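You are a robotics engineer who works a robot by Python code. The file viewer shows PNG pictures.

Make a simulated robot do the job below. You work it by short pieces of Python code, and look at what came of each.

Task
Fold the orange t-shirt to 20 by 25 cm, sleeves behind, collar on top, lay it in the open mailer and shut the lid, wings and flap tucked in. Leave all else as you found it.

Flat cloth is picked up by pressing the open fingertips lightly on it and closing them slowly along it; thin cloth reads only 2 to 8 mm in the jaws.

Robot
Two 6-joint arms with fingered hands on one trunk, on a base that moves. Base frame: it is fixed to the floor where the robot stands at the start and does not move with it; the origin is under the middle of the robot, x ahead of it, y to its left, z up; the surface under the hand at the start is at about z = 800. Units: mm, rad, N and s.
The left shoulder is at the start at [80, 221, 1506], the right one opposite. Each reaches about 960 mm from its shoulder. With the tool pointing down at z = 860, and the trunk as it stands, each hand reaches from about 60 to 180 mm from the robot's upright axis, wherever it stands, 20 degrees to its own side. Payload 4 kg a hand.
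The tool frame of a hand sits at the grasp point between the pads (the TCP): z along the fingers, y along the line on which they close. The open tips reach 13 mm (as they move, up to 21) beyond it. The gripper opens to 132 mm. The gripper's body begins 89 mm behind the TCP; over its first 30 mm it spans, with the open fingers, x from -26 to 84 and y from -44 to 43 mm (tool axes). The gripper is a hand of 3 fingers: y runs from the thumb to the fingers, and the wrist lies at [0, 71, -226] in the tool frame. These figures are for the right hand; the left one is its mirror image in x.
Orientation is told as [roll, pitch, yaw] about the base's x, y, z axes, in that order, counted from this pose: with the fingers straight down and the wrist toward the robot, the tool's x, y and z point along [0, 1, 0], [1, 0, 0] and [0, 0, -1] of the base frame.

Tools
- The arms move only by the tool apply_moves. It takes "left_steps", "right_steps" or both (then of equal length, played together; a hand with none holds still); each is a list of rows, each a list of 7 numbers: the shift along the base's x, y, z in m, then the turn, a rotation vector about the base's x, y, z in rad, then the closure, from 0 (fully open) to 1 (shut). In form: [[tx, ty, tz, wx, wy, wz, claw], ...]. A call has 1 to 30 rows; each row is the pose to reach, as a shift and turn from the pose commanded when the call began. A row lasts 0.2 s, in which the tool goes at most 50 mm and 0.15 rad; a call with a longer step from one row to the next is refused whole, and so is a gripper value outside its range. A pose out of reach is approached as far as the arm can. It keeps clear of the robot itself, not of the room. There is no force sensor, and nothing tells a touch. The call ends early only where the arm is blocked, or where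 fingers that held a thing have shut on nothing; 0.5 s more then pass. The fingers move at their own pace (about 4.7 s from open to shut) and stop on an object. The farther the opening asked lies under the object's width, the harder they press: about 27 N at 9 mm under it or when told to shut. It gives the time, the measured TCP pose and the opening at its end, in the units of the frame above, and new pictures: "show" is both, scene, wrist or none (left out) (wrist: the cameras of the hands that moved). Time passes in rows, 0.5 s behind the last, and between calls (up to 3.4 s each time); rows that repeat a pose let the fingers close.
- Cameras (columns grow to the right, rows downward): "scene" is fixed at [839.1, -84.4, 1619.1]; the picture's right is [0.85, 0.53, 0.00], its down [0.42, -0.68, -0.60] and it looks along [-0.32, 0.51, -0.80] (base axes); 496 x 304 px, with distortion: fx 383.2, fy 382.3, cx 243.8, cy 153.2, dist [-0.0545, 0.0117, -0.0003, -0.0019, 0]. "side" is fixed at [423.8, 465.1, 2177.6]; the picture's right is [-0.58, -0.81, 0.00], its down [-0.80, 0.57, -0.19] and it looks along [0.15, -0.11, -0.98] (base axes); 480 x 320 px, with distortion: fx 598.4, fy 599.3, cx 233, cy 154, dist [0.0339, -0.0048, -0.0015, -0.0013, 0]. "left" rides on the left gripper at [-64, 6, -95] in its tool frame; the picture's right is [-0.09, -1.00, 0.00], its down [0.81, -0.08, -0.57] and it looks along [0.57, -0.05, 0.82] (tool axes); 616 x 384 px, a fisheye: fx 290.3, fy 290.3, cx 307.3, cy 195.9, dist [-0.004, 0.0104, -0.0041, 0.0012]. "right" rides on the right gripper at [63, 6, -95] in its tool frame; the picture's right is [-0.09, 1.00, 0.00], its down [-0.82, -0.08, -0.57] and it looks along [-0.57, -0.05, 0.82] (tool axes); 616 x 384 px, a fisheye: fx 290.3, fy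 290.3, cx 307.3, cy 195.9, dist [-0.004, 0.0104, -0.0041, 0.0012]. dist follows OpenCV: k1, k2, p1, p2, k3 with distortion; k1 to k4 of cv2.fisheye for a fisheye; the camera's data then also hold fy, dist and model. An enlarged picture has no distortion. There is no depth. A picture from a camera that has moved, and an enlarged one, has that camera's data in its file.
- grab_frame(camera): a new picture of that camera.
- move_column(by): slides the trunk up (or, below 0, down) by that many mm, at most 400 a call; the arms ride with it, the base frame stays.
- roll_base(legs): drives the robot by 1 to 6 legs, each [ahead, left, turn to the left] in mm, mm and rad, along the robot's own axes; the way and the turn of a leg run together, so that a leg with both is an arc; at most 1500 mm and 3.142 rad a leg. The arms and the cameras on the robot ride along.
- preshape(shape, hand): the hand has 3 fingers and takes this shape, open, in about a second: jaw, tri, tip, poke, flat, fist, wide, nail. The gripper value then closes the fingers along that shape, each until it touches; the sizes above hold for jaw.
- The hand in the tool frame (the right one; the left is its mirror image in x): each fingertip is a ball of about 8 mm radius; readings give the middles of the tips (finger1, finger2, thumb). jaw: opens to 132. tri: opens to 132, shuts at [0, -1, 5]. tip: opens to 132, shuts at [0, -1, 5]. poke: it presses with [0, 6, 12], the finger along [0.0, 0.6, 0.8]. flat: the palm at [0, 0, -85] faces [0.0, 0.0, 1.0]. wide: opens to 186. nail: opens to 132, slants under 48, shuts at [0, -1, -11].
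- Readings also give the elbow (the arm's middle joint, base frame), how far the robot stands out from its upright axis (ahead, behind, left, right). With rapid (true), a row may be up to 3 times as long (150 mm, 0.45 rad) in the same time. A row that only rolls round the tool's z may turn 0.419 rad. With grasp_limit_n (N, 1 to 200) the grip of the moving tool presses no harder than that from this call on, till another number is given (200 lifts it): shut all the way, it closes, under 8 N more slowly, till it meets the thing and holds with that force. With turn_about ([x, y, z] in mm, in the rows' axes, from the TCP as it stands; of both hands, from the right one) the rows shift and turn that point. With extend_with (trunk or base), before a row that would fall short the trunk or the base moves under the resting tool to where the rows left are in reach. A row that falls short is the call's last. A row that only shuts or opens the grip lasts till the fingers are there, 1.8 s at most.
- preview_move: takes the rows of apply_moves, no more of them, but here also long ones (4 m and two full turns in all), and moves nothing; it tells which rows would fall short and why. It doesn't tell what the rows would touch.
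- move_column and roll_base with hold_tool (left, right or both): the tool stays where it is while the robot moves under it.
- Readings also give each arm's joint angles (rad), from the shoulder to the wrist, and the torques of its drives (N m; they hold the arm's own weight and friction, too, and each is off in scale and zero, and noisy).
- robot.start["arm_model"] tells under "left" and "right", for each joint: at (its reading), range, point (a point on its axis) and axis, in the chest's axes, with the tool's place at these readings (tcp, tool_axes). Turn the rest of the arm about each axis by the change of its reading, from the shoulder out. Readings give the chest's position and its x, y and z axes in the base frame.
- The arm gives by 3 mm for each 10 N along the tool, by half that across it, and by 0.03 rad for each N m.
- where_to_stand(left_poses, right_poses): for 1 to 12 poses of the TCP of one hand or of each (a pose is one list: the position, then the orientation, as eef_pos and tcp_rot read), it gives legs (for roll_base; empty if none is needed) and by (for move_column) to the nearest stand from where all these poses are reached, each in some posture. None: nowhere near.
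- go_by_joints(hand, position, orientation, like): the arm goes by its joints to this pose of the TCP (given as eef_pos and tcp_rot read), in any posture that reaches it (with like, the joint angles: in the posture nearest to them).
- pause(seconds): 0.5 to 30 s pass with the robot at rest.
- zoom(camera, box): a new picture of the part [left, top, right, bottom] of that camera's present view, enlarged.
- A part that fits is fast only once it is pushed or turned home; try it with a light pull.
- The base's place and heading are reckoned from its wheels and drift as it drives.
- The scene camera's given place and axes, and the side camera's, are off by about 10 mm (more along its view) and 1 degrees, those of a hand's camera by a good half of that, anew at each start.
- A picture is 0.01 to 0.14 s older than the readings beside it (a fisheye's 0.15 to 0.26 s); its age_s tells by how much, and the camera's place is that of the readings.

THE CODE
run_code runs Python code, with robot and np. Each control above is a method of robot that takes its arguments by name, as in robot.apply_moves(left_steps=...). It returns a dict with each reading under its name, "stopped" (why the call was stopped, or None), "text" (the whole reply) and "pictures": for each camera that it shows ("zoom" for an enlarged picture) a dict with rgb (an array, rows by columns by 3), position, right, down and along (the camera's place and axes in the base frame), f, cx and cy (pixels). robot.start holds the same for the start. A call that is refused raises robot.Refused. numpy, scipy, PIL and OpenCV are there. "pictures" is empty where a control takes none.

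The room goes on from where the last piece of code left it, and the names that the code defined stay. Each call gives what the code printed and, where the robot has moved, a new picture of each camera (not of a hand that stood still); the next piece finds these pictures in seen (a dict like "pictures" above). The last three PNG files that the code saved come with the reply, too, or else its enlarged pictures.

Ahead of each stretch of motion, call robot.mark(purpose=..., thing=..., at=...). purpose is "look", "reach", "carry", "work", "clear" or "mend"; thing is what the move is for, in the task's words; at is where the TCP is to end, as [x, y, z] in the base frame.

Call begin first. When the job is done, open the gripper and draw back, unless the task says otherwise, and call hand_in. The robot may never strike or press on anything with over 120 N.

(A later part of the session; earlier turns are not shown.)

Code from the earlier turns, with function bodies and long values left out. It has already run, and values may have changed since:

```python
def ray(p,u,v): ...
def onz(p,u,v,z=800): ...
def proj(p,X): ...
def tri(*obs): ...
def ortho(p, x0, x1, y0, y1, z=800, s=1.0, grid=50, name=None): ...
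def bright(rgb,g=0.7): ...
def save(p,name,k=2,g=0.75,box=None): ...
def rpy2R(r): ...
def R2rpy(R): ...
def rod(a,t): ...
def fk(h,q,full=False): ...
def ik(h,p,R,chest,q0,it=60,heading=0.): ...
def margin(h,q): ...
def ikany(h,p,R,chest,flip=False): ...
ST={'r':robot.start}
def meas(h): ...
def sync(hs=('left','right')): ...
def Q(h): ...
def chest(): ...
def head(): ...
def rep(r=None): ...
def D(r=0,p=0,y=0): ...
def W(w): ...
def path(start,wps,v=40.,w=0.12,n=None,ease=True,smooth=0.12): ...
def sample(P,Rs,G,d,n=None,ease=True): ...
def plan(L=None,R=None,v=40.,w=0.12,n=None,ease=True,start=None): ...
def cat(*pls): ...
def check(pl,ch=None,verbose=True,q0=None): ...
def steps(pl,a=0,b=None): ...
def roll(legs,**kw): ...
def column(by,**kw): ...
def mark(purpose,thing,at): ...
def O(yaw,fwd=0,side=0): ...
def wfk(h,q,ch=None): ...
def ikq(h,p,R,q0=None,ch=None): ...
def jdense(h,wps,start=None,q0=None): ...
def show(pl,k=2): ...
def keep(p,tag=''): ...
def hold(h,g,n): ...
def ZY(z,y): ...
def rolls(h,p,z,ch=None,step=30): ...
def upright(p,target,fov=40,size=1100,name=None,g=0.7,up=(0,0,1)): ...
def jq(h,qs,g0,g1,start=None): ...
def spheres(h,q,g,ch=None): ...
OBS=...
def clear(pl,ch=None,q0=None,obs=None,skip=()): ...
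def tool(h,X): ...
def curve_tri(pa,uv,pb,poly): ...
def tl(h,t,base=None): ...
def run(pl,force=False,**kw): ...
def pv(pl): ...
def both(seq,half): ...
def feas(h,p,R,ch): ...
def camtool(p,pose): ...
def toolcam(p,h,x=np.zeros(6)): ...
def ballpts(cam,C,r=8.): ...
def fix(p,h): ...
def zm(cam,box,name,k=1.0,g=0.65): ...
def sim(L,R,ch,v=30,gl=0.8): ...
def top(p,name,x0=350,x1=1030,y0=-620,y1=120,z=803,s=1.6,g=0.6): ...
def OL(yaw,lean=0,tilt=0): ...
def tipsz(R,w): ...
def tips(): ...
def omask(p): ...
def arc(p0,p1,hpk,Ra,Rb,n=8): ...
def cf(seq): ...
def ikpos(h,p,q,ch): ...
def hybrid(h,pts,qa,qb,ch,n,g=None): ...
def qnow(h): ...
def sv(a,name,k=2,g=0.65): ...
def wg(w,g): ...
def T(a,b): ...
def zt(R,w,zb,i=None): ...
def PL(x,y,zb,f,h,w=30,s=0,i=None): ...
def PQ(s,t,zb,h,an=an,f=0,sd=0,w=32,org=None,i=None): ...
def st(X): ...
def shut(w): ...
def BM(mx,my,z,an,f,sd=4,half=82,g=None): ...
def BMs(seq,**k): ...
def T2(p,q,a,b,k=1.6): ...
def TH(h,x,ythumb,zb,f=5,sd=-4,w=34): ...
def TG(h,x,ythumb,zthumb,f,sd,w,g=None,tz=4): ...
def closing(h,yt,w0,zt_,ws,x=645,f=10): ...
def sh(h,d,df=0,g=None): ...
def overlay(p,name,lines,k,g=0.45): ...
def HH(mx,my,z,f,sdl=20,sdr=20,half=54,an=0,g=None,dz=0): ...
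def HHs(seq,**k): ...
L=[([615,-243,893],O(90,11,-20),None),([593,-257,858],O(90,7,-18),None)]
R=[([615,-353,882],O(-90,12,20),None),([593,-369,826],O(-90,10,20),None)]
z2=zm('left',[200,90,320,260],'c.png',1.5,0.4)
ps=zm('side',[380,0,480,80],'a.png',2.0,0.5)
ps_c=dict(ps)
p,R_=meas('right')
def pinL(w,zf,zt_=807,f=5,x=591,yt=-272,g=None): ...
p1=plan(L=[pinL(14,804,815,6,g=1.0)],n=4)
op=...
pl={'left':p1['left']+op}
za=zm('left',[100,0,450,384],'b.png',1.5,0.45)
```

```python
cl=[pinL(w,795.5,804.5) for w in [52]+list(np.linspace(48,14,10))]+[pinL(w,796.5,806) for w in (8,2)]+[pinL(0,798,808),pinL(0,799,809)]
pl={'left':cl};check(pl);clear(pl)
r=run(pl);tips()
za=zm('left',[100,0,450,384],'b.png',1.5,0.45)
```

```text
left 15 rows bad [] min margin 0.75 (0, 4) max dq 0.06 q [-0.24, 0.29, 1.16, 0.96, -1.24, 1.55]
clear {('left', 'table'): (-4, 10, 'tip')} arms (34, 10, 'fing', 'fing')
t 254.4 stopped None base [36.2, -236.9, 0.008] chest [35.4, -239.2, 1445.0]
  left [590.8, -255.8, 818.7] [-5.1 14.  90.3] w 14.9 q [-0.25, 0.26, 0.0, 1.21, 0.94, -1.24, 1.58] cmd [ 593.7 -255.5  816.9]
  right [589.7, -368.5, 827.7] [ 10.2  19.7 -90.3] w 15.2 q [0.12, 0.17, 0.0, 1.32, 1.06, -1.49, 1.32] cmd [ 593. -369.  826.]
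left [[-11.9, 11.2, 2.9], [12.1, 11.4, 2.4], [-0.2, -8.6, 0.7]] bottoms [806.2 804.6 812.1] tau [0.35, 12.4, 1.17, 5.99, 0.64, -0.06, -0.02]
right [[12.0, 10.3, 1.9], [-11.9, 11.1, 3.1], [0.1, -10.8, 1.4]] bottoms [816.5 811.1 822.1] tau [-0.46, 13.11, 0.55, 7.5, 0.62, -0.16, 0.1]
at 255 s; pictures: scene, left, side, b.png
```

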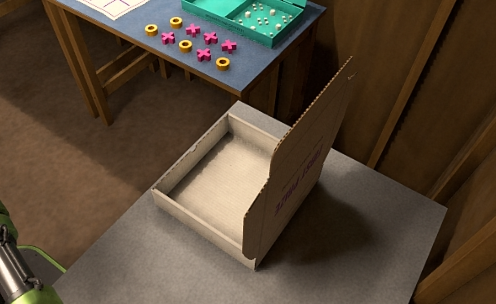

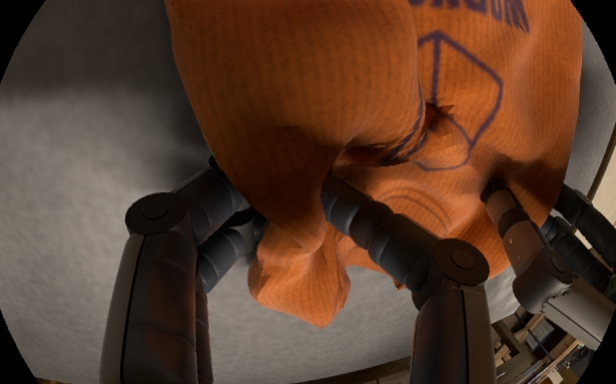

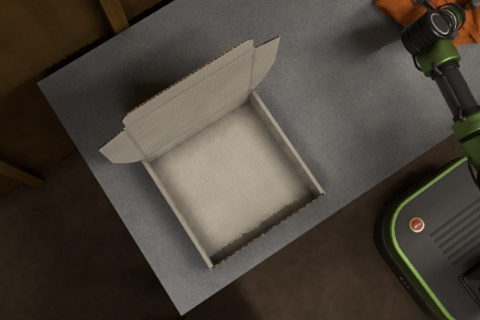

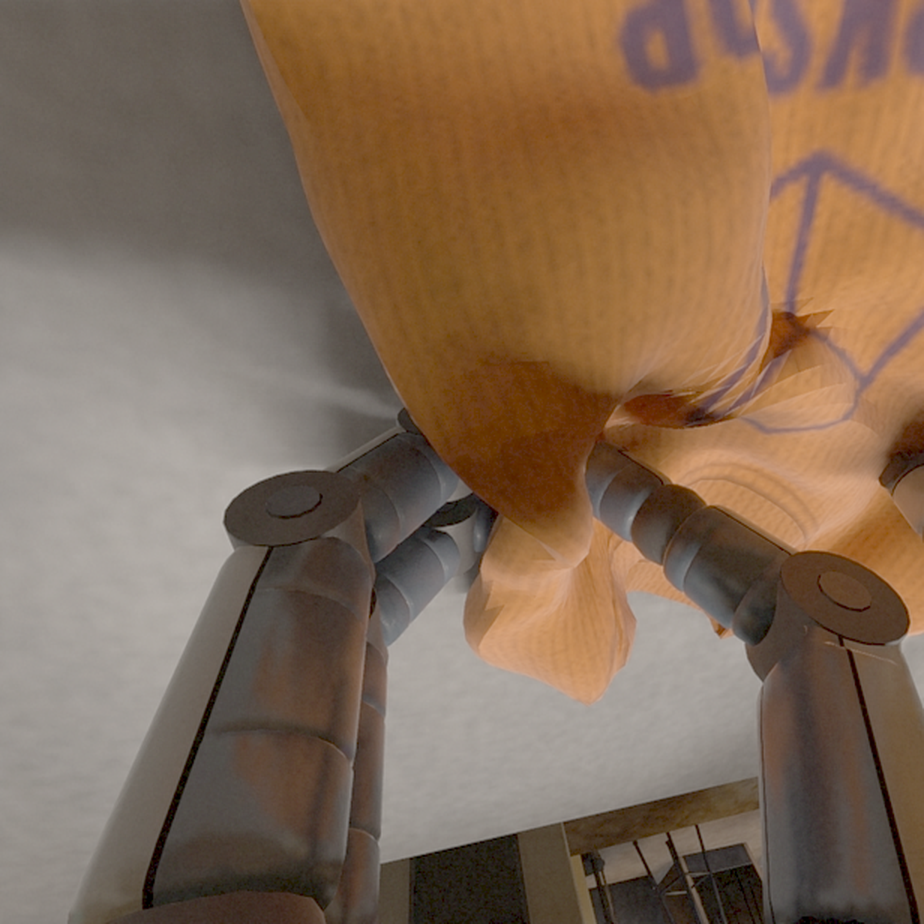

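```python
L,R=HHs([(600,-306,865,9,15,19),(616,-292,932,14,16,18)],half=56.5)
pl=plan(L=L,R=R,v=20);check(pl);clear(pl)
mark('carry','orange t-shirt: lift it by the collar end',L[-1][0])
r=run(pl)
za=zm('left',[100,0,450,384],'b.png',1.5,0.45)
zb=zm('right',[170,0,520,384],'c.png',1.5,0.45)
ps=zm('side',[370,0,480,80],'a.png',2.0,0.5)
```

```text
left 8 rows bad [] min margin 0.66 (7, 4) max dq 0.08 q [-0.2, 0.21, 1.57, 0.91, -1.35, 1.7]
right 8 rows bad [] min margin 0.47 (4, 4) max dq 0.06 q [0.06, 0.18, 1.6, 1.01, -1.54, 1.57]
clear {('left', 'table'): (8, 0, 'tip'), ('right', 'table'): (14, 0, 'tip')} arms (34, 7, 'fing', 'fing')
t 257.3 stopped None base [36.2, -236.9, 0.008] chest [35.8, -239.2, 1445.0]
  left [613.2, -235.8, 933.2] [-14.   15.9  90. ] w 14.5 q [-0.2, 0.2, 0.0, 1.6, 0.91, -1.35, 1.72] cmd [ 616.  -235.5  932. ]
  right [612.8, -348.0, 933.3] [ 14.1  18.1 -89.8] w 15.2 q [0.06, 0.17, 0.0, 1.62, 1.02, -1.55, 1.57] cmd [ 616.  -348.5  932. ]
at 257 s; pictures: scene, right, left, side, b.png, c.png, a.png
```

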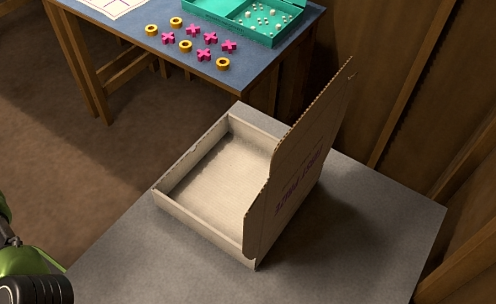

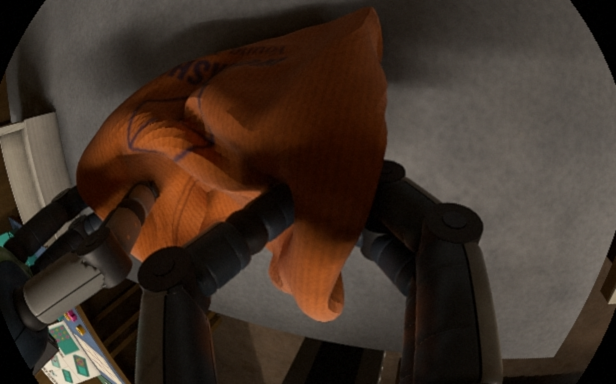

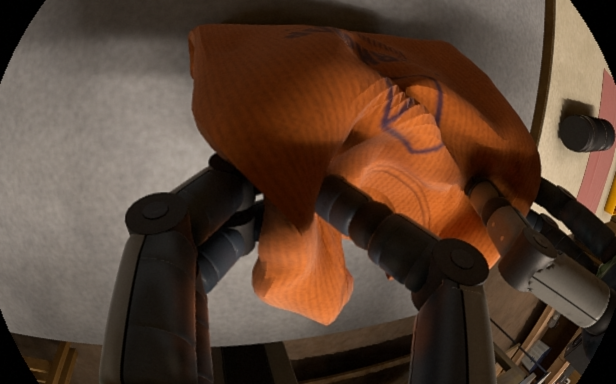

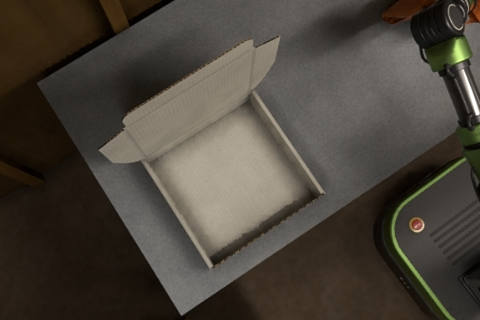

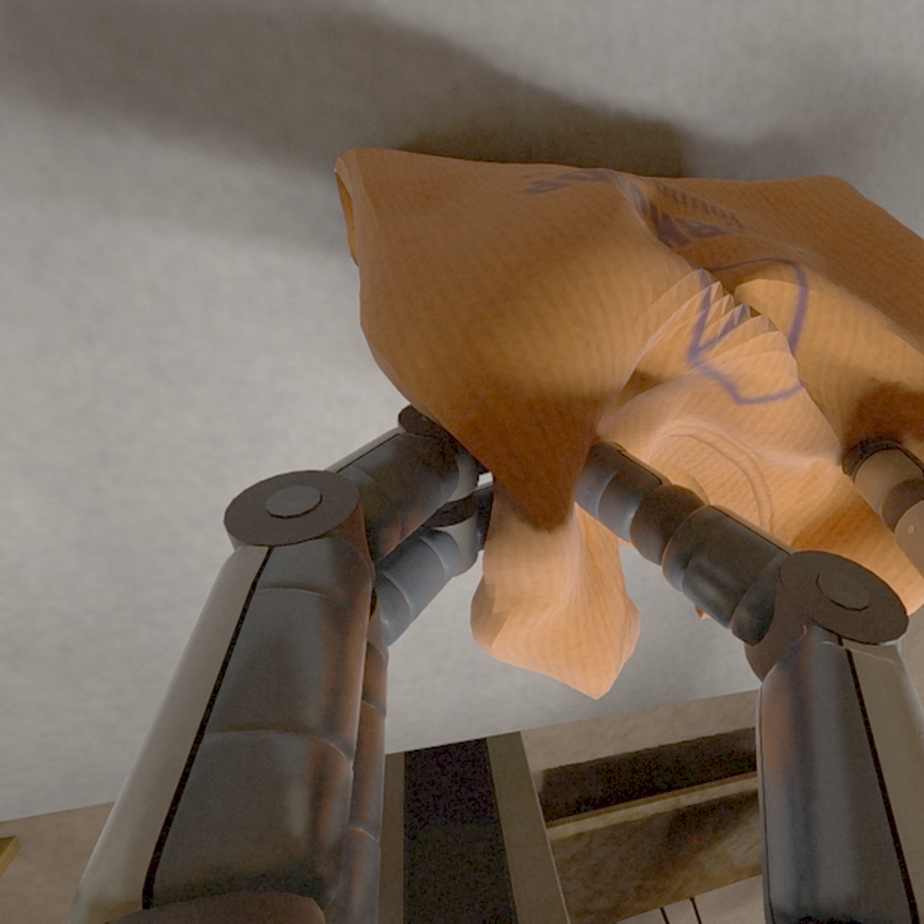

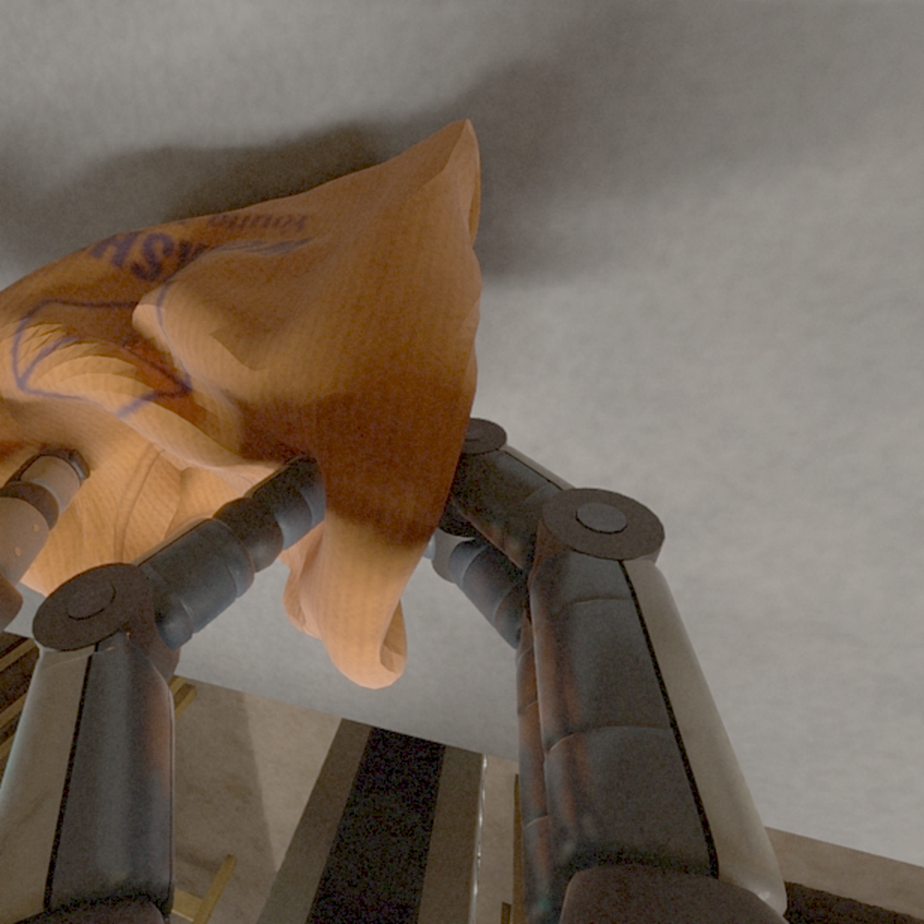

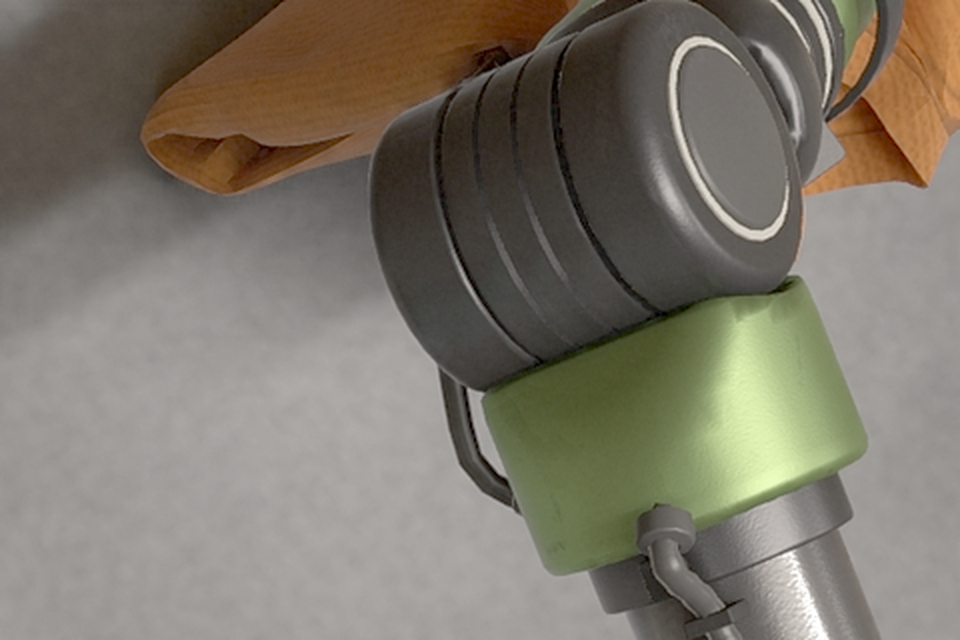

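```python
for f in (20,25,30):
    L,R=HHs([(600,-268,1000,(14+f)/2,16,17),(575,-240,1065,f,16,16)],half=56.5)
    pl=plan(L=L,R=R,v=22);check(pl);pv(pl)
L,R=HHs([(600,-268,1000,19,16,17),(575,-240,1065,24,16,16)],half=56.5)
pl=plan(L=L,R=R,v=22);clear(pl)
mark('carry','orange t-shirt: lift it clear, to the mailer',L[-1][0])
r=run(pl)
za=zm('left',[0,0,616,384],'b.png',1.5,0.5)
zb=zm('right',[0,0,616,384],'c.png',1.5,0.5)
ps=zm('side',[370,0,480,100],'a.png',2.0,0.5)
```

```text
left 9 rows bad [] min margin 0.41 (8, 4) max dq 0.07 q [-0.1, 0.14, 2.06, 0.91, -1.6, 1.91]
right 9 rows bad [] min margin 0.41 (8, 4) max dq 0.07 q [-0.09, 0.13, 2.07, 0.9, -1.6, 1.91]
['every row is in reach']
left 9 rows bad [] min margin 0.46 (8, 2) max dq 0.08 q [-0.11, 0.08, 2.1, 0.88, -1.52, 1.85]
right 9 rows bad [] min margin 0.45 (8, 2) max dq 0.08 q [-0.1, 0.08, 2.11, 0.88, -1.52, 1.85]
['every row is in reach']
left 9 rows bad [] min margin 0.43 (8, 2) max dq 0.08 q [-0.13, 0.03, 2.14, 0.86, -1.44, 1.79]
right 9 rows bad [] min margin 0.42 (8, 2) max dq 0.08 q [-0.12, 0.02, 2.15, 0.85, -1.44, 1.79]
['every row is in reach']
clear {} arms (32, 6, 'fing', 'fing')
t 259.8 stopped None base [36.2, -236.9, 0.008] chest [35.3, -238.9, 1445.0]
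  left [572.3, -183.4, 1066.4] [-24.1  15.7  90.2] w 14.5 q [-0.12, 0.09, 0.0, 2.12, 0.87, -1.54, 1.88] cmd [ 575.  -183.5 1065. ]
  right [571.8, -296.3, 1066.4] [ 24.   16.  -89.9] w 14.9 q [-0.1, 0.08, 0.0, 2.12, 0.88, -1.54, 1.87] cmd [ 575.  -296.5 1065. ]
at 260 s; pictures: scene, right, left, side, b.png, c.png, a.png
```

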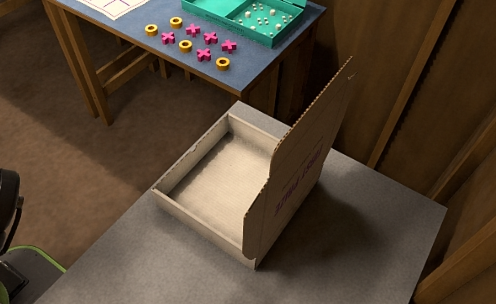

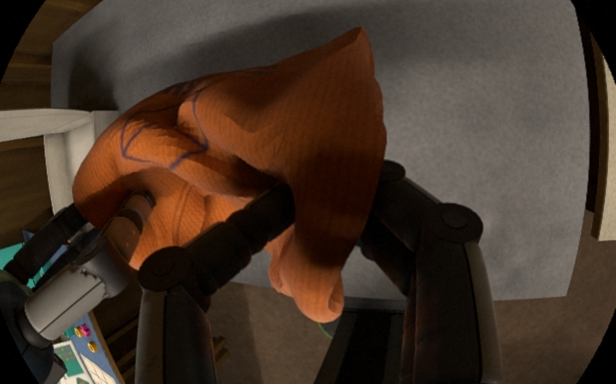

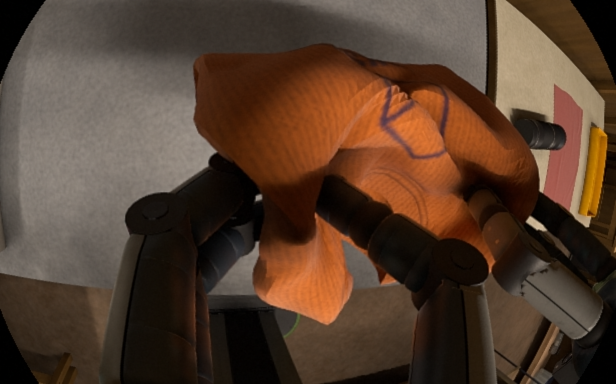

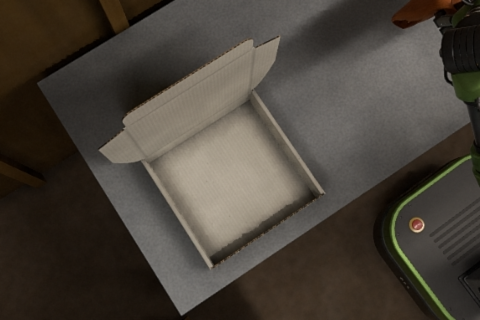

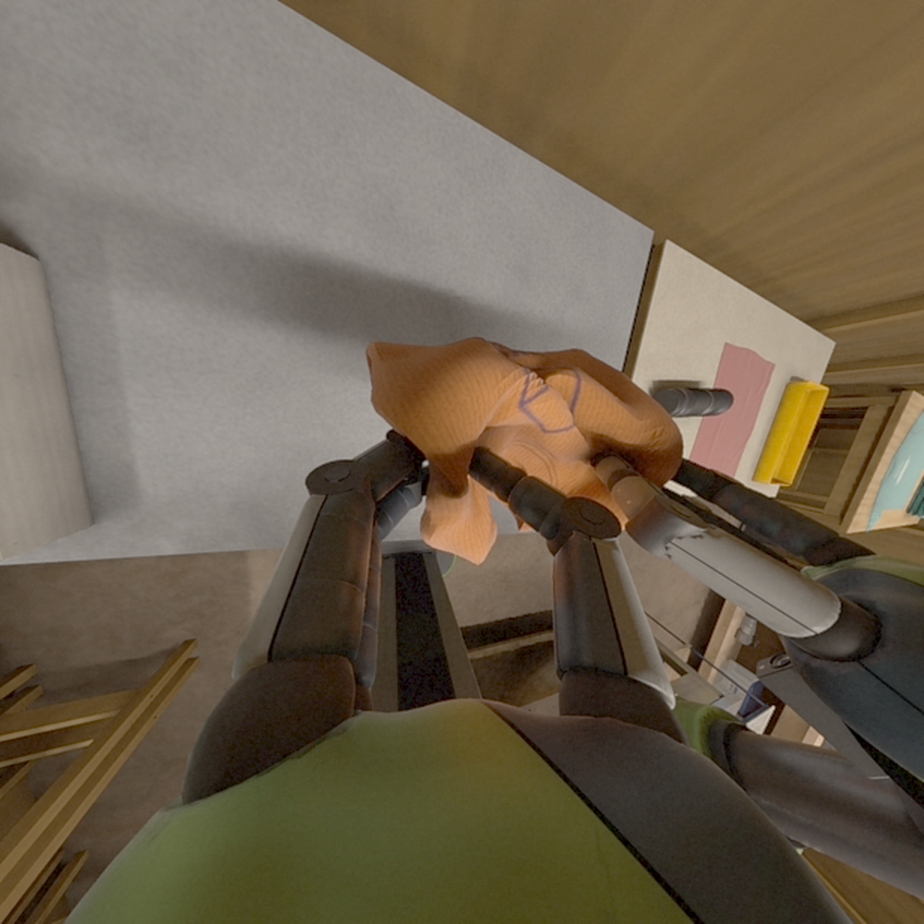

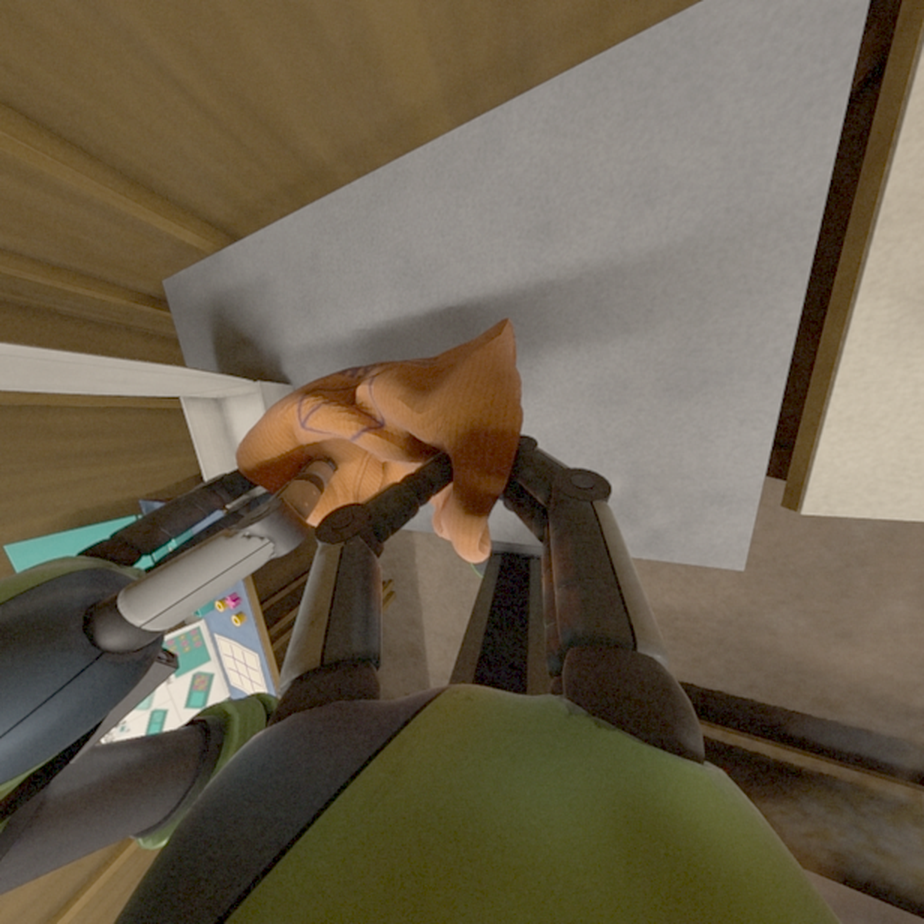

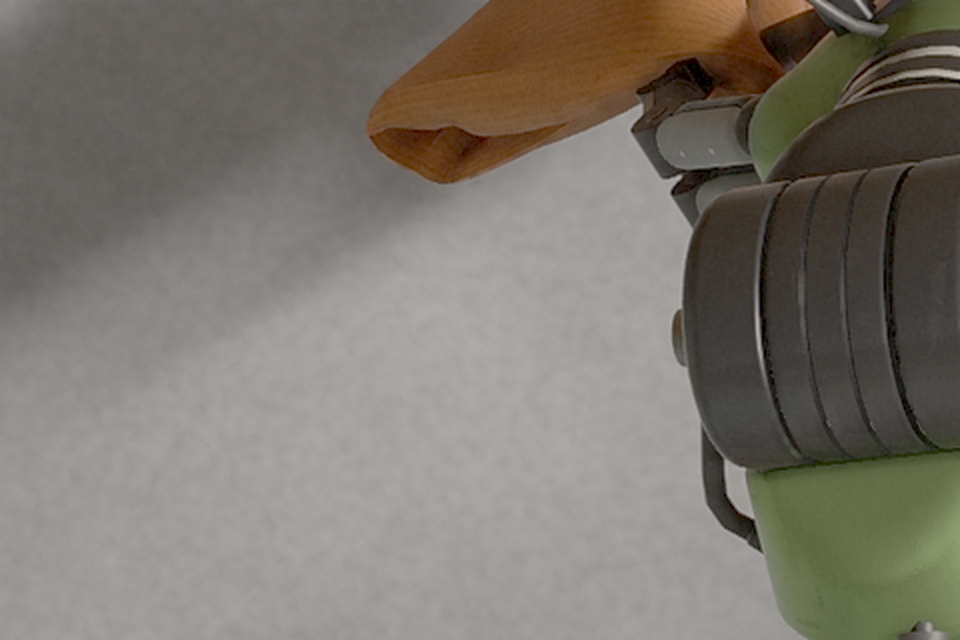

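```python
ps_c=dict(ps);ps_c['position']=np.array(ps['position'])-[7,6,0]
print('fold L',tri((ps_c,367/2,131/2),(za,372/1.5,344/1.5)))
print('low L',[np.round(onz(ps_c,442/2,183/2,z)).tolist() for z in (930,950,970)])
print('fold R',[np.round(onz(zb,508/1.5,319/1.5,z)).tolist() for z in (930,950,970,990)])
print('mid', [np.round(onz(za,480/1.5,338/1.5,z)).tolist() for z in (950,990,1030)])
print(robot.start.keys())
print([k for k in ST['r'] if k!='pictures'])
print({k:ST['r'][k] for k in ST['r'] if 'out' in k or 'stand' in k})
```

```text
fold L (array([ 649.3, -127.1,  957.5]), [2.2, 2.2])
low L [[622.0, -149.0, 930.0], [619.0, -139.0, 950.0], [616.0, -129.0, 970.0]]
fold R [[694.0, -313.0, 930.0], [686.0, -315.0, 950.0], [678.0, -317.0, 970.0], [670.0, -319.0, 990.0]]
mid [[678.0, -228.0, 950.0], [663.0, -213.0, 990.0], [648.0, -198.0, 1030.0]]
dict_keys(['stopped', 'text', 'clock', 'left_eef_pos', 'left_tcp_rot', 'left_grip_width', 'left_shape', 'left_fingertips', 'left_joint angles', 'left_joint torques', 'left_elbow', 'right_eef_pos', 'right_tcp_rot', 'right_grip_width', 'right_shape', 'right_fingertips', 'right_joint angles', 'right_joint torques', 'right_elbow', 'trunk travel left (down, up)', 'robot x, y, heading', 'stands out', 'chest position', 'chest axes', 'pictures', 'arm_model'])
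['stopped', 'text', 'clock', 'left_eef_pos', 'left_tcp_rot', 'left_grip_width', 'left_shape', 'left_fingertips', 'left_joint angles', 'left_joint torques', 'left_elbow', 'right_eef_pos', 'right_tcp_rot', 'right_grip_width', 'right_shape', 'right_fingertips', 'right_joint angles', 'right_joint torques', 'right_elbow', "left joints allow a turn about the tool's z of", "right joints allow a turn about the tool's z of", 'trunk travel left (down, up)', 'robot x, y, heading', 'stands out', 'chest position', 'chest axes']
{"left joints allow a turn about the tool's z of": [0.698, -1.047], "right joints allow a turn about the tool's z of": [1.047, -0.698], 'stands out': [570.0, 290.0, 300.0, 300.0]}
at 260 s; pictures: none, as the robot has not moved
```

```python
sc=robot.grab_frame(camera='scene')['pictures']['scene']
sv(sc['rgb'],'a.png',2.2,0.55)
for n,(uu,vv,z) in dict(leg1=(109,125,0),leg2=(95,117,0),corner=(241,95,750),corner2=(241,95,800),corner3=(241,95,700)).items(): print(n,np.round(onz(sc,uu,vv,z)))
sd_=robot.grab_frame(camera='side')['pictures']['side'];sv(sd_['rgb'],'b.png',2.2,0.5)
print(ST['r']['left_elbow'],ST['r']['trunk travel left (down, up)'])
```

```text
leg1 [-556.  714.    0.]
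leg2 [-669.  715.    0.]
corner [360. 663. 750.]
corner2 [387. 620. 800.]
corner3 [332. 706. 700.]
[181.0, -26.0, 1075.0] [-698.0, 142.0]
at 260 s; pictures: a.png, b.png
```

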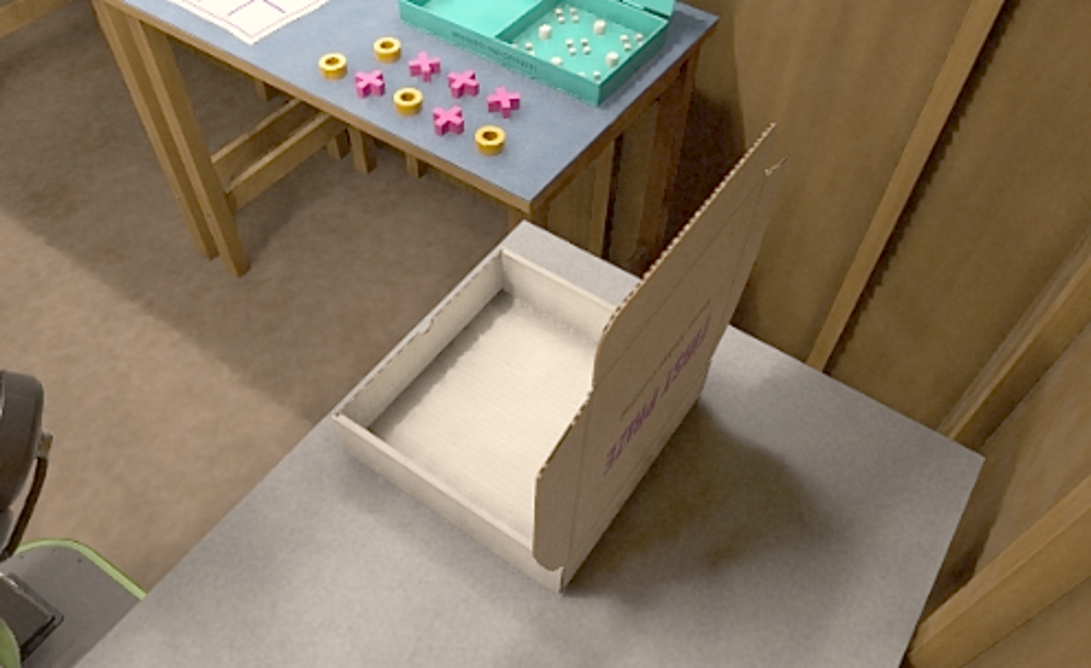

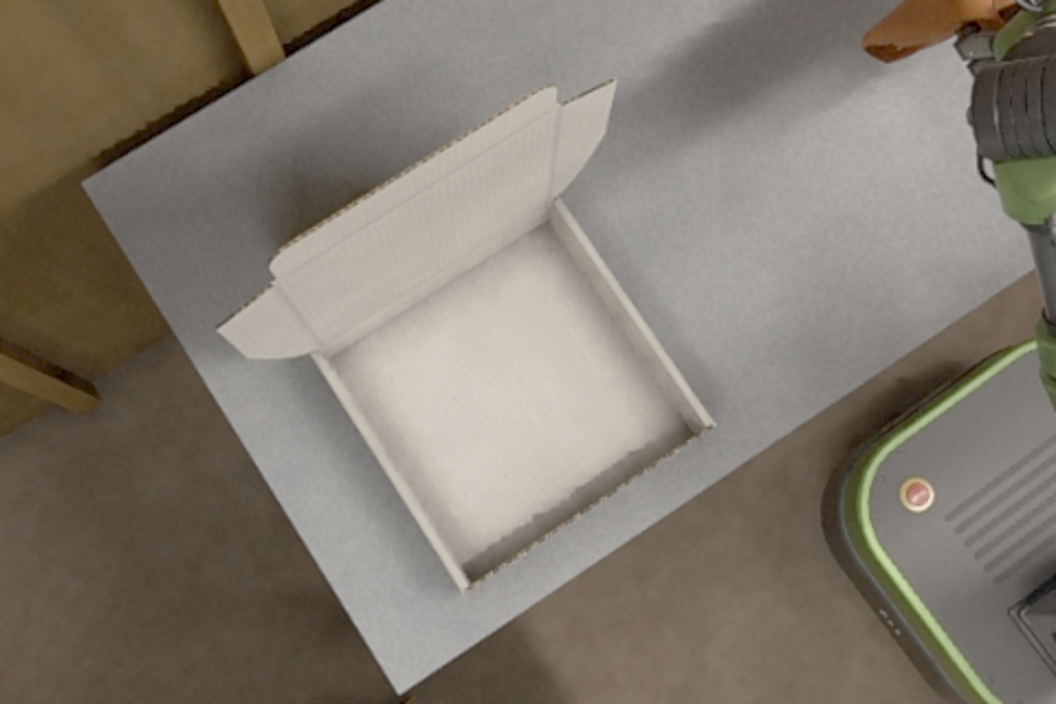

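```python
mark('carry','orange t-shirt: over the open mailer',[568,377,1066])
r=roll([[0,560,0]])
za=zm('left',[0,0,616,384],'b.png',1.6,0.7)
zb=zm('right',[0,0,616,384],'c.png',1.6,0.7)
ps=zm('side',[85,25,340,280],'a.png',2.2,0.7)
```

```text
t 263.4 stopped None base [30.2, 321.3, 0.007] chest [34.1, 318.0, 1445.1]
  left [571.2, 375.5, 1066.6] [-24.1  15.7  90.4] w 14.5 q [-0.12, 0.09, 0.0, 2.12, 0.87, -1.54, 1.88] cmd [ 571.2  375.5 1066.6]
  right [570.6, 263.0, 1066.1] [ 24.   16.  -89.7] w 14.9 q [-0.1, 0.08, 0.0, 2.12, 0.88, -1.54, 1.87] cmd [ 570.6  263.  1066.1]
at 264 s; pictures: scene, right, left, side, b.png, c.png, a.png
```

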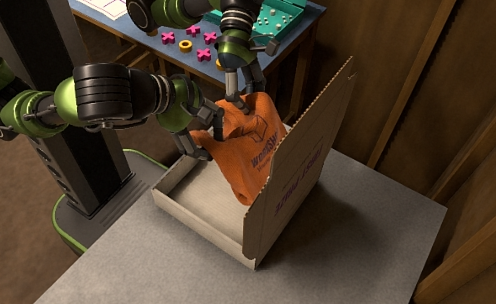

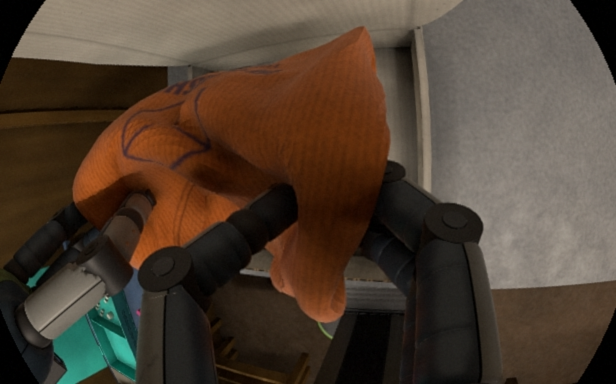

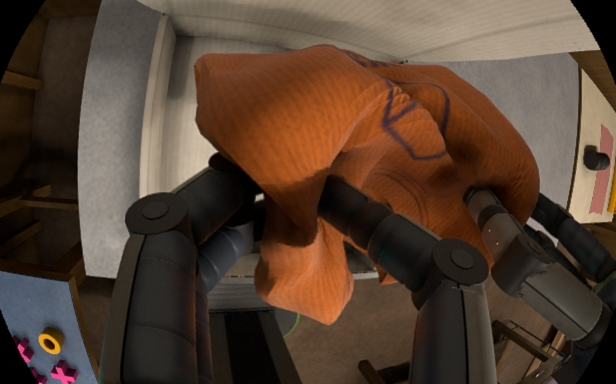

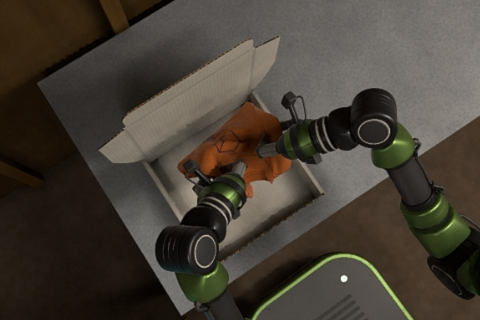

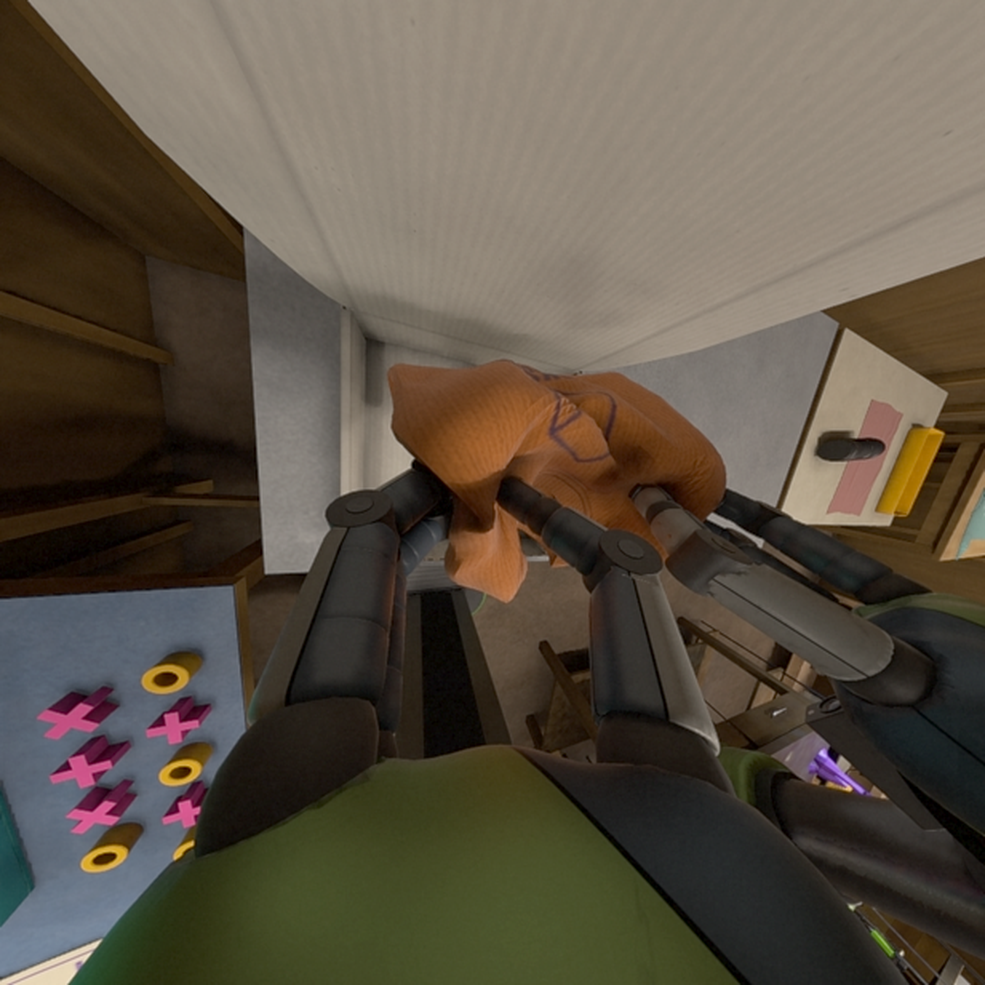

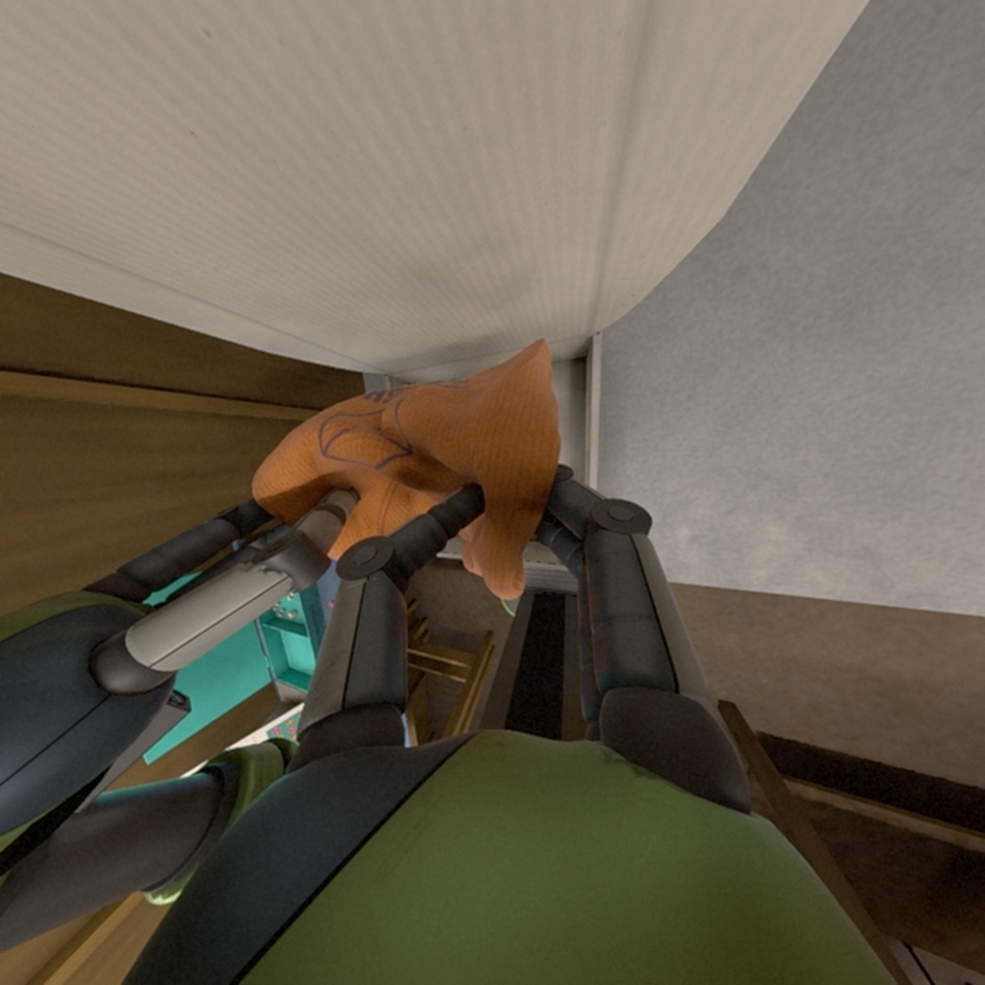

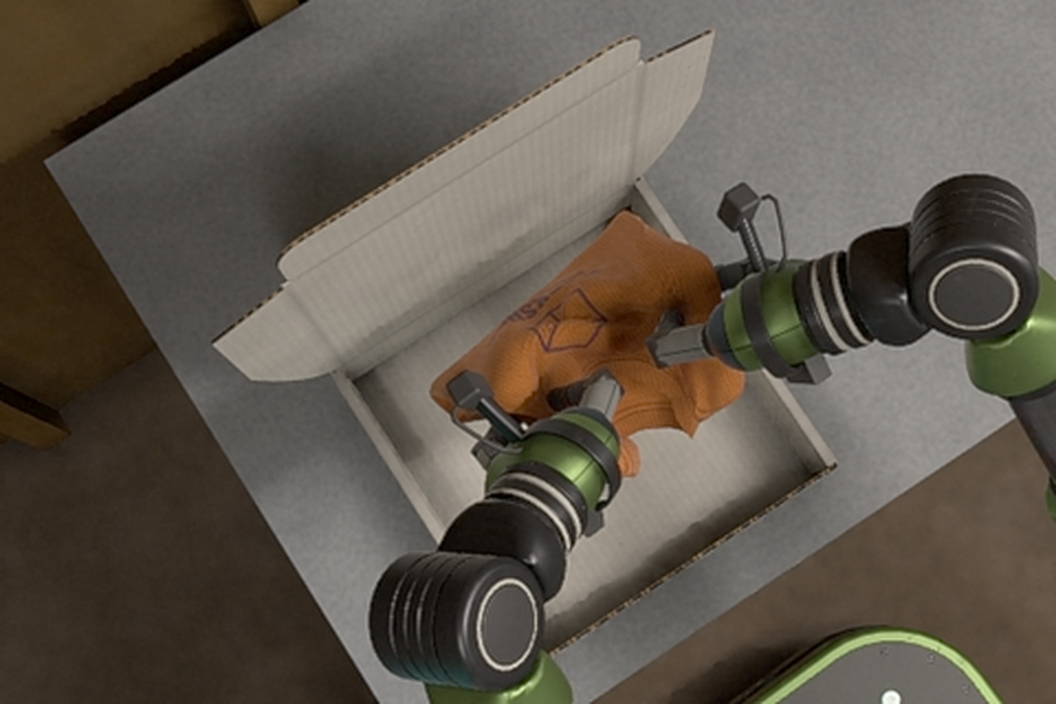

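```python
z1=zm('left',[110,0,230,120],'b.png',1.4,0.7)
z2=zm('right',[360,0,470,110],'c.png',1.4,0.7)
k=1.6
print('BL outer',tri((za,343/k,306/k),(zb,363/k,372/k)))
print('BR outer',tri((za,581/k,372/k),(zb,601/k,332/k)))
for n,p,uv in (('L outer back',za,(342,308)),('L inner back',za,(352,312)),('L outer mid',za,(340,490)),('L inner mid',za,(350,490)),('R outer back',zb,(601,333)),('R inner back',zb,(593,337)),('R outer mid',zb,(599,488)),('R inner mid',zb,(590,485)),('front L',za,(430,558)),('front R',zb,(550,562))):
    print(n,np.round(onz(p,uv[0]/k,uv[1]/k,875),1))
print('floor BL',onz(za,384/k,341/k,805),'floor BR',onz(zb,571/k,360/k,805))
ks=2.2;ps_c=dict(ps);ps_c['position']=np.array(ps['position'])-[7,6,0]
print('fold R',tri((ps_c,625/ks,211/ks),(zb,542/k,339/k)),'fold L',tri((ps_c,430/ks,390/ks),(za,396/k,365/k)))
print('collar R tip',[np.round(onz(ps_c,693/ks,437/ks,z)).tolist() for z in (1000,1030,1060)])
```

```text
BL outer (array([705.6, 481.6, 914. ]), [3.0, 3.0])
BR outer (array([716.6, 187.8, 857.4]), [0.3, 0.3])
L outer back [716.7 492.  875. ]
L inner back [715.3 483.2 875. ]
L outer mid [530.1 498.8 875. ]
L inner mid [530.4 488.8 875. ]
R outer back [708.7 189.9 875. ]
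R inner back [706.4 197.8 875. ]
R outer mid [537.9 190.5 875. ]
R inner mid [541.9 200.7 875. ]
front L [438.9 395.3 875. ]
front R [434.2 252.1 875. ]
floor BL [718.9 462.3 805. ] floor BR [708.6 220.  805. ]
fold R (array([670.7, 240.2, 995. ]), [2.7, 2.7]) fold L (array([649.9, 432.5, 968. ]), [1.8, 1.8])
collar R tip [[508.0, 298.0, 1000.0], [505.0, 302.0, 1030.0], [503.0, 306.0, 1060.0]]
at 264 s; pictures: b.png, c.png
```

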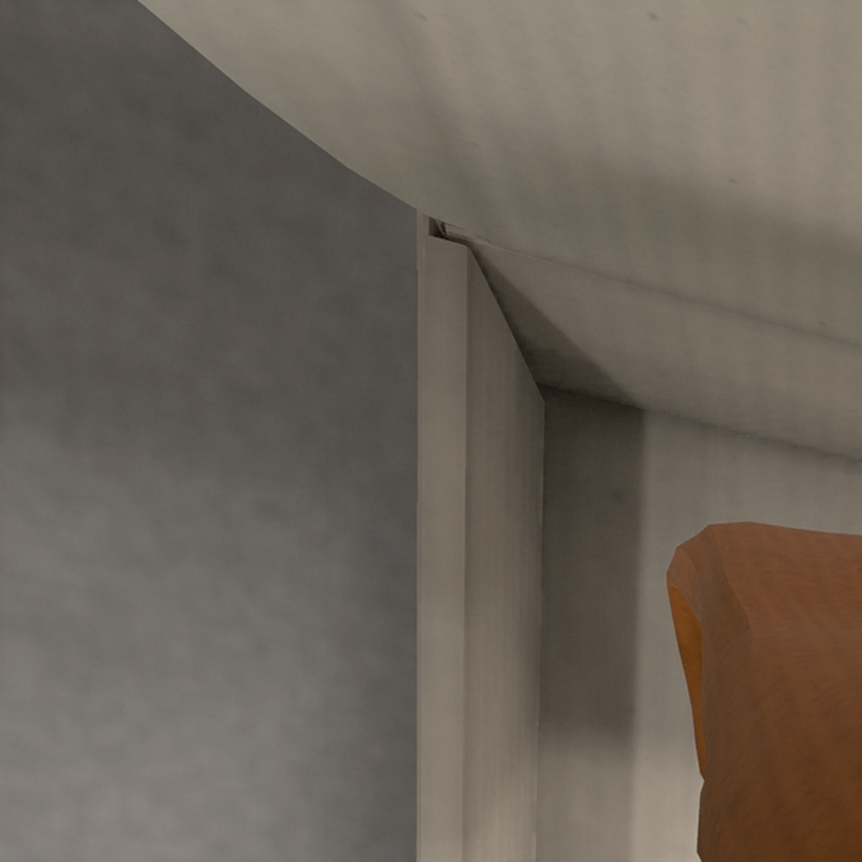

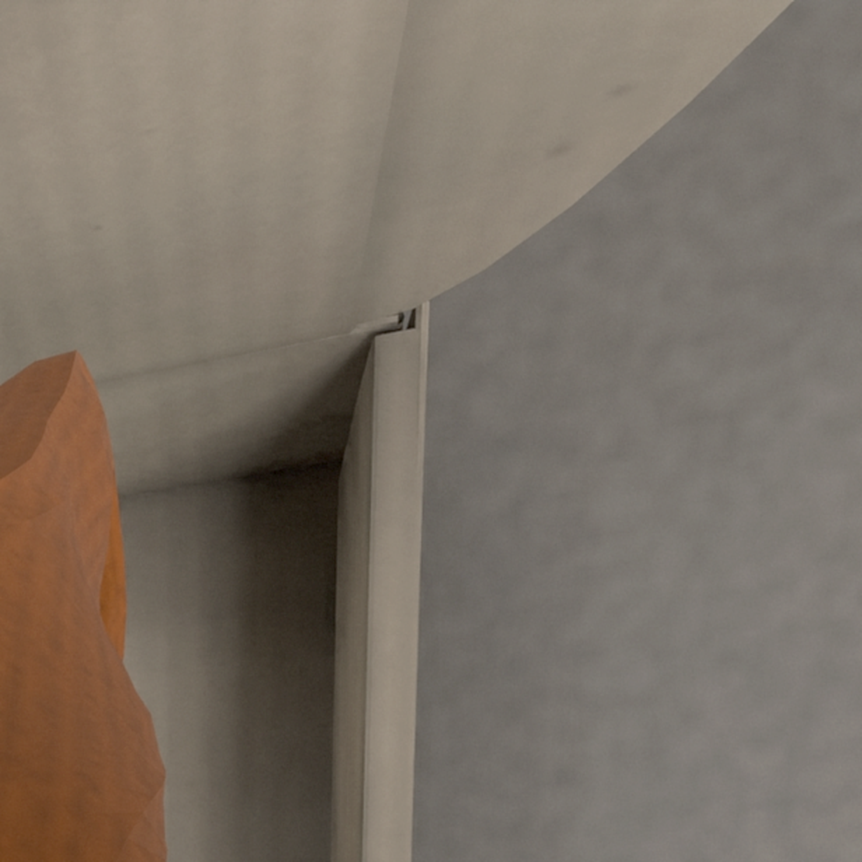

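```python
print(OBS)
OBS['box']=([700,188,800],[722,500,875])
OBS['wallR']=([430,188,800],[716,204,875]);OBS['wallL']=([436,483,800],[720,500,875]);OBS['front']=([428,190,800],[441,500,875])
OBS['lid']=([708,130,875],[728,560,1210])
L,R=HHs([(580,333,1005,28,16,16,56.5,-3),(578,340,925,30,16,16,56.5,-5)])
pl=plan(L=L,R=R,v=20);check(pl);clear(pl)
mark('carry','orange t-shirt: fold end into the mailer',L[-1][0])
r=run(pl)
za=zm('left',[0,0,616,384],'b.png',1.6,0.6)
zb=zm('right',[0,0,616,384],'c.png',1.6,0.6)
ps=zm('side',[135,70,335,280],'a.png',2.2,0.6)
```

```text
{'table': ([360, -660, 760], [1030, 610, 800]), 'box': ([428, 180, 800], [725, 505, 882]), 'lid': ([700, 120, 860], [735, 570, 1212]), 'wall': ([1020, -2000, 0], [1100, 2000, 2500])}
left 10 rows bad [] min margin 0.47 (0, 2) max dq 0.07 q [-0.03, -0.03, 1.77, 1.01, -1.32, 1.34]
right 10 rows bad [] min margin 0.46 (0, 2) max dq 0.07 q [-0.22, -0.09, 1.85, 0.85, -1.03, 1.58]
clear {('left', 'table'): (105, 9, 'tip'), ('left', 'box'): (107, 9, 'tip'), ('left', 'lid'): (93, 4, 'cam'), ('left', 'wallL'): (61, 9, 'fing'), ('right', 'table'): (105, 9, 'tip'), ('right', 'box'): (117, 9, 'tip'), ('right', 'lid'): (99, 0, 'cam'), ('right', 'wallR'): (60, 9, 'fing'), ('right', 'front'): (105, 9, 'fing')} arms (31, 0, 'fing', 'fing')
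t 266.5 stopped None base [30.1, 321.4, 0.007] chest [33.5, 319.9, 1445.1]
  left [582.4, 397.9, 925.0] [-30.   16.   85.2] w 14.5 q [-0.04, -0.03, 0.0, 1.79, 1.01, -1.31, 1.35] cmd [582.9 396.3 925. ]
  right [573.3, 285.3, 925.2] [ 29.9  16.1 -95.1] w 14.9 q [-0.21, -0.1, 0.0, 1.86, 0.86, -1.03, 1.58] cmd [573.1 283.7 925. ]
at 267 s; pictures: scene, right, left, side, b.png, c.png, a.png
```

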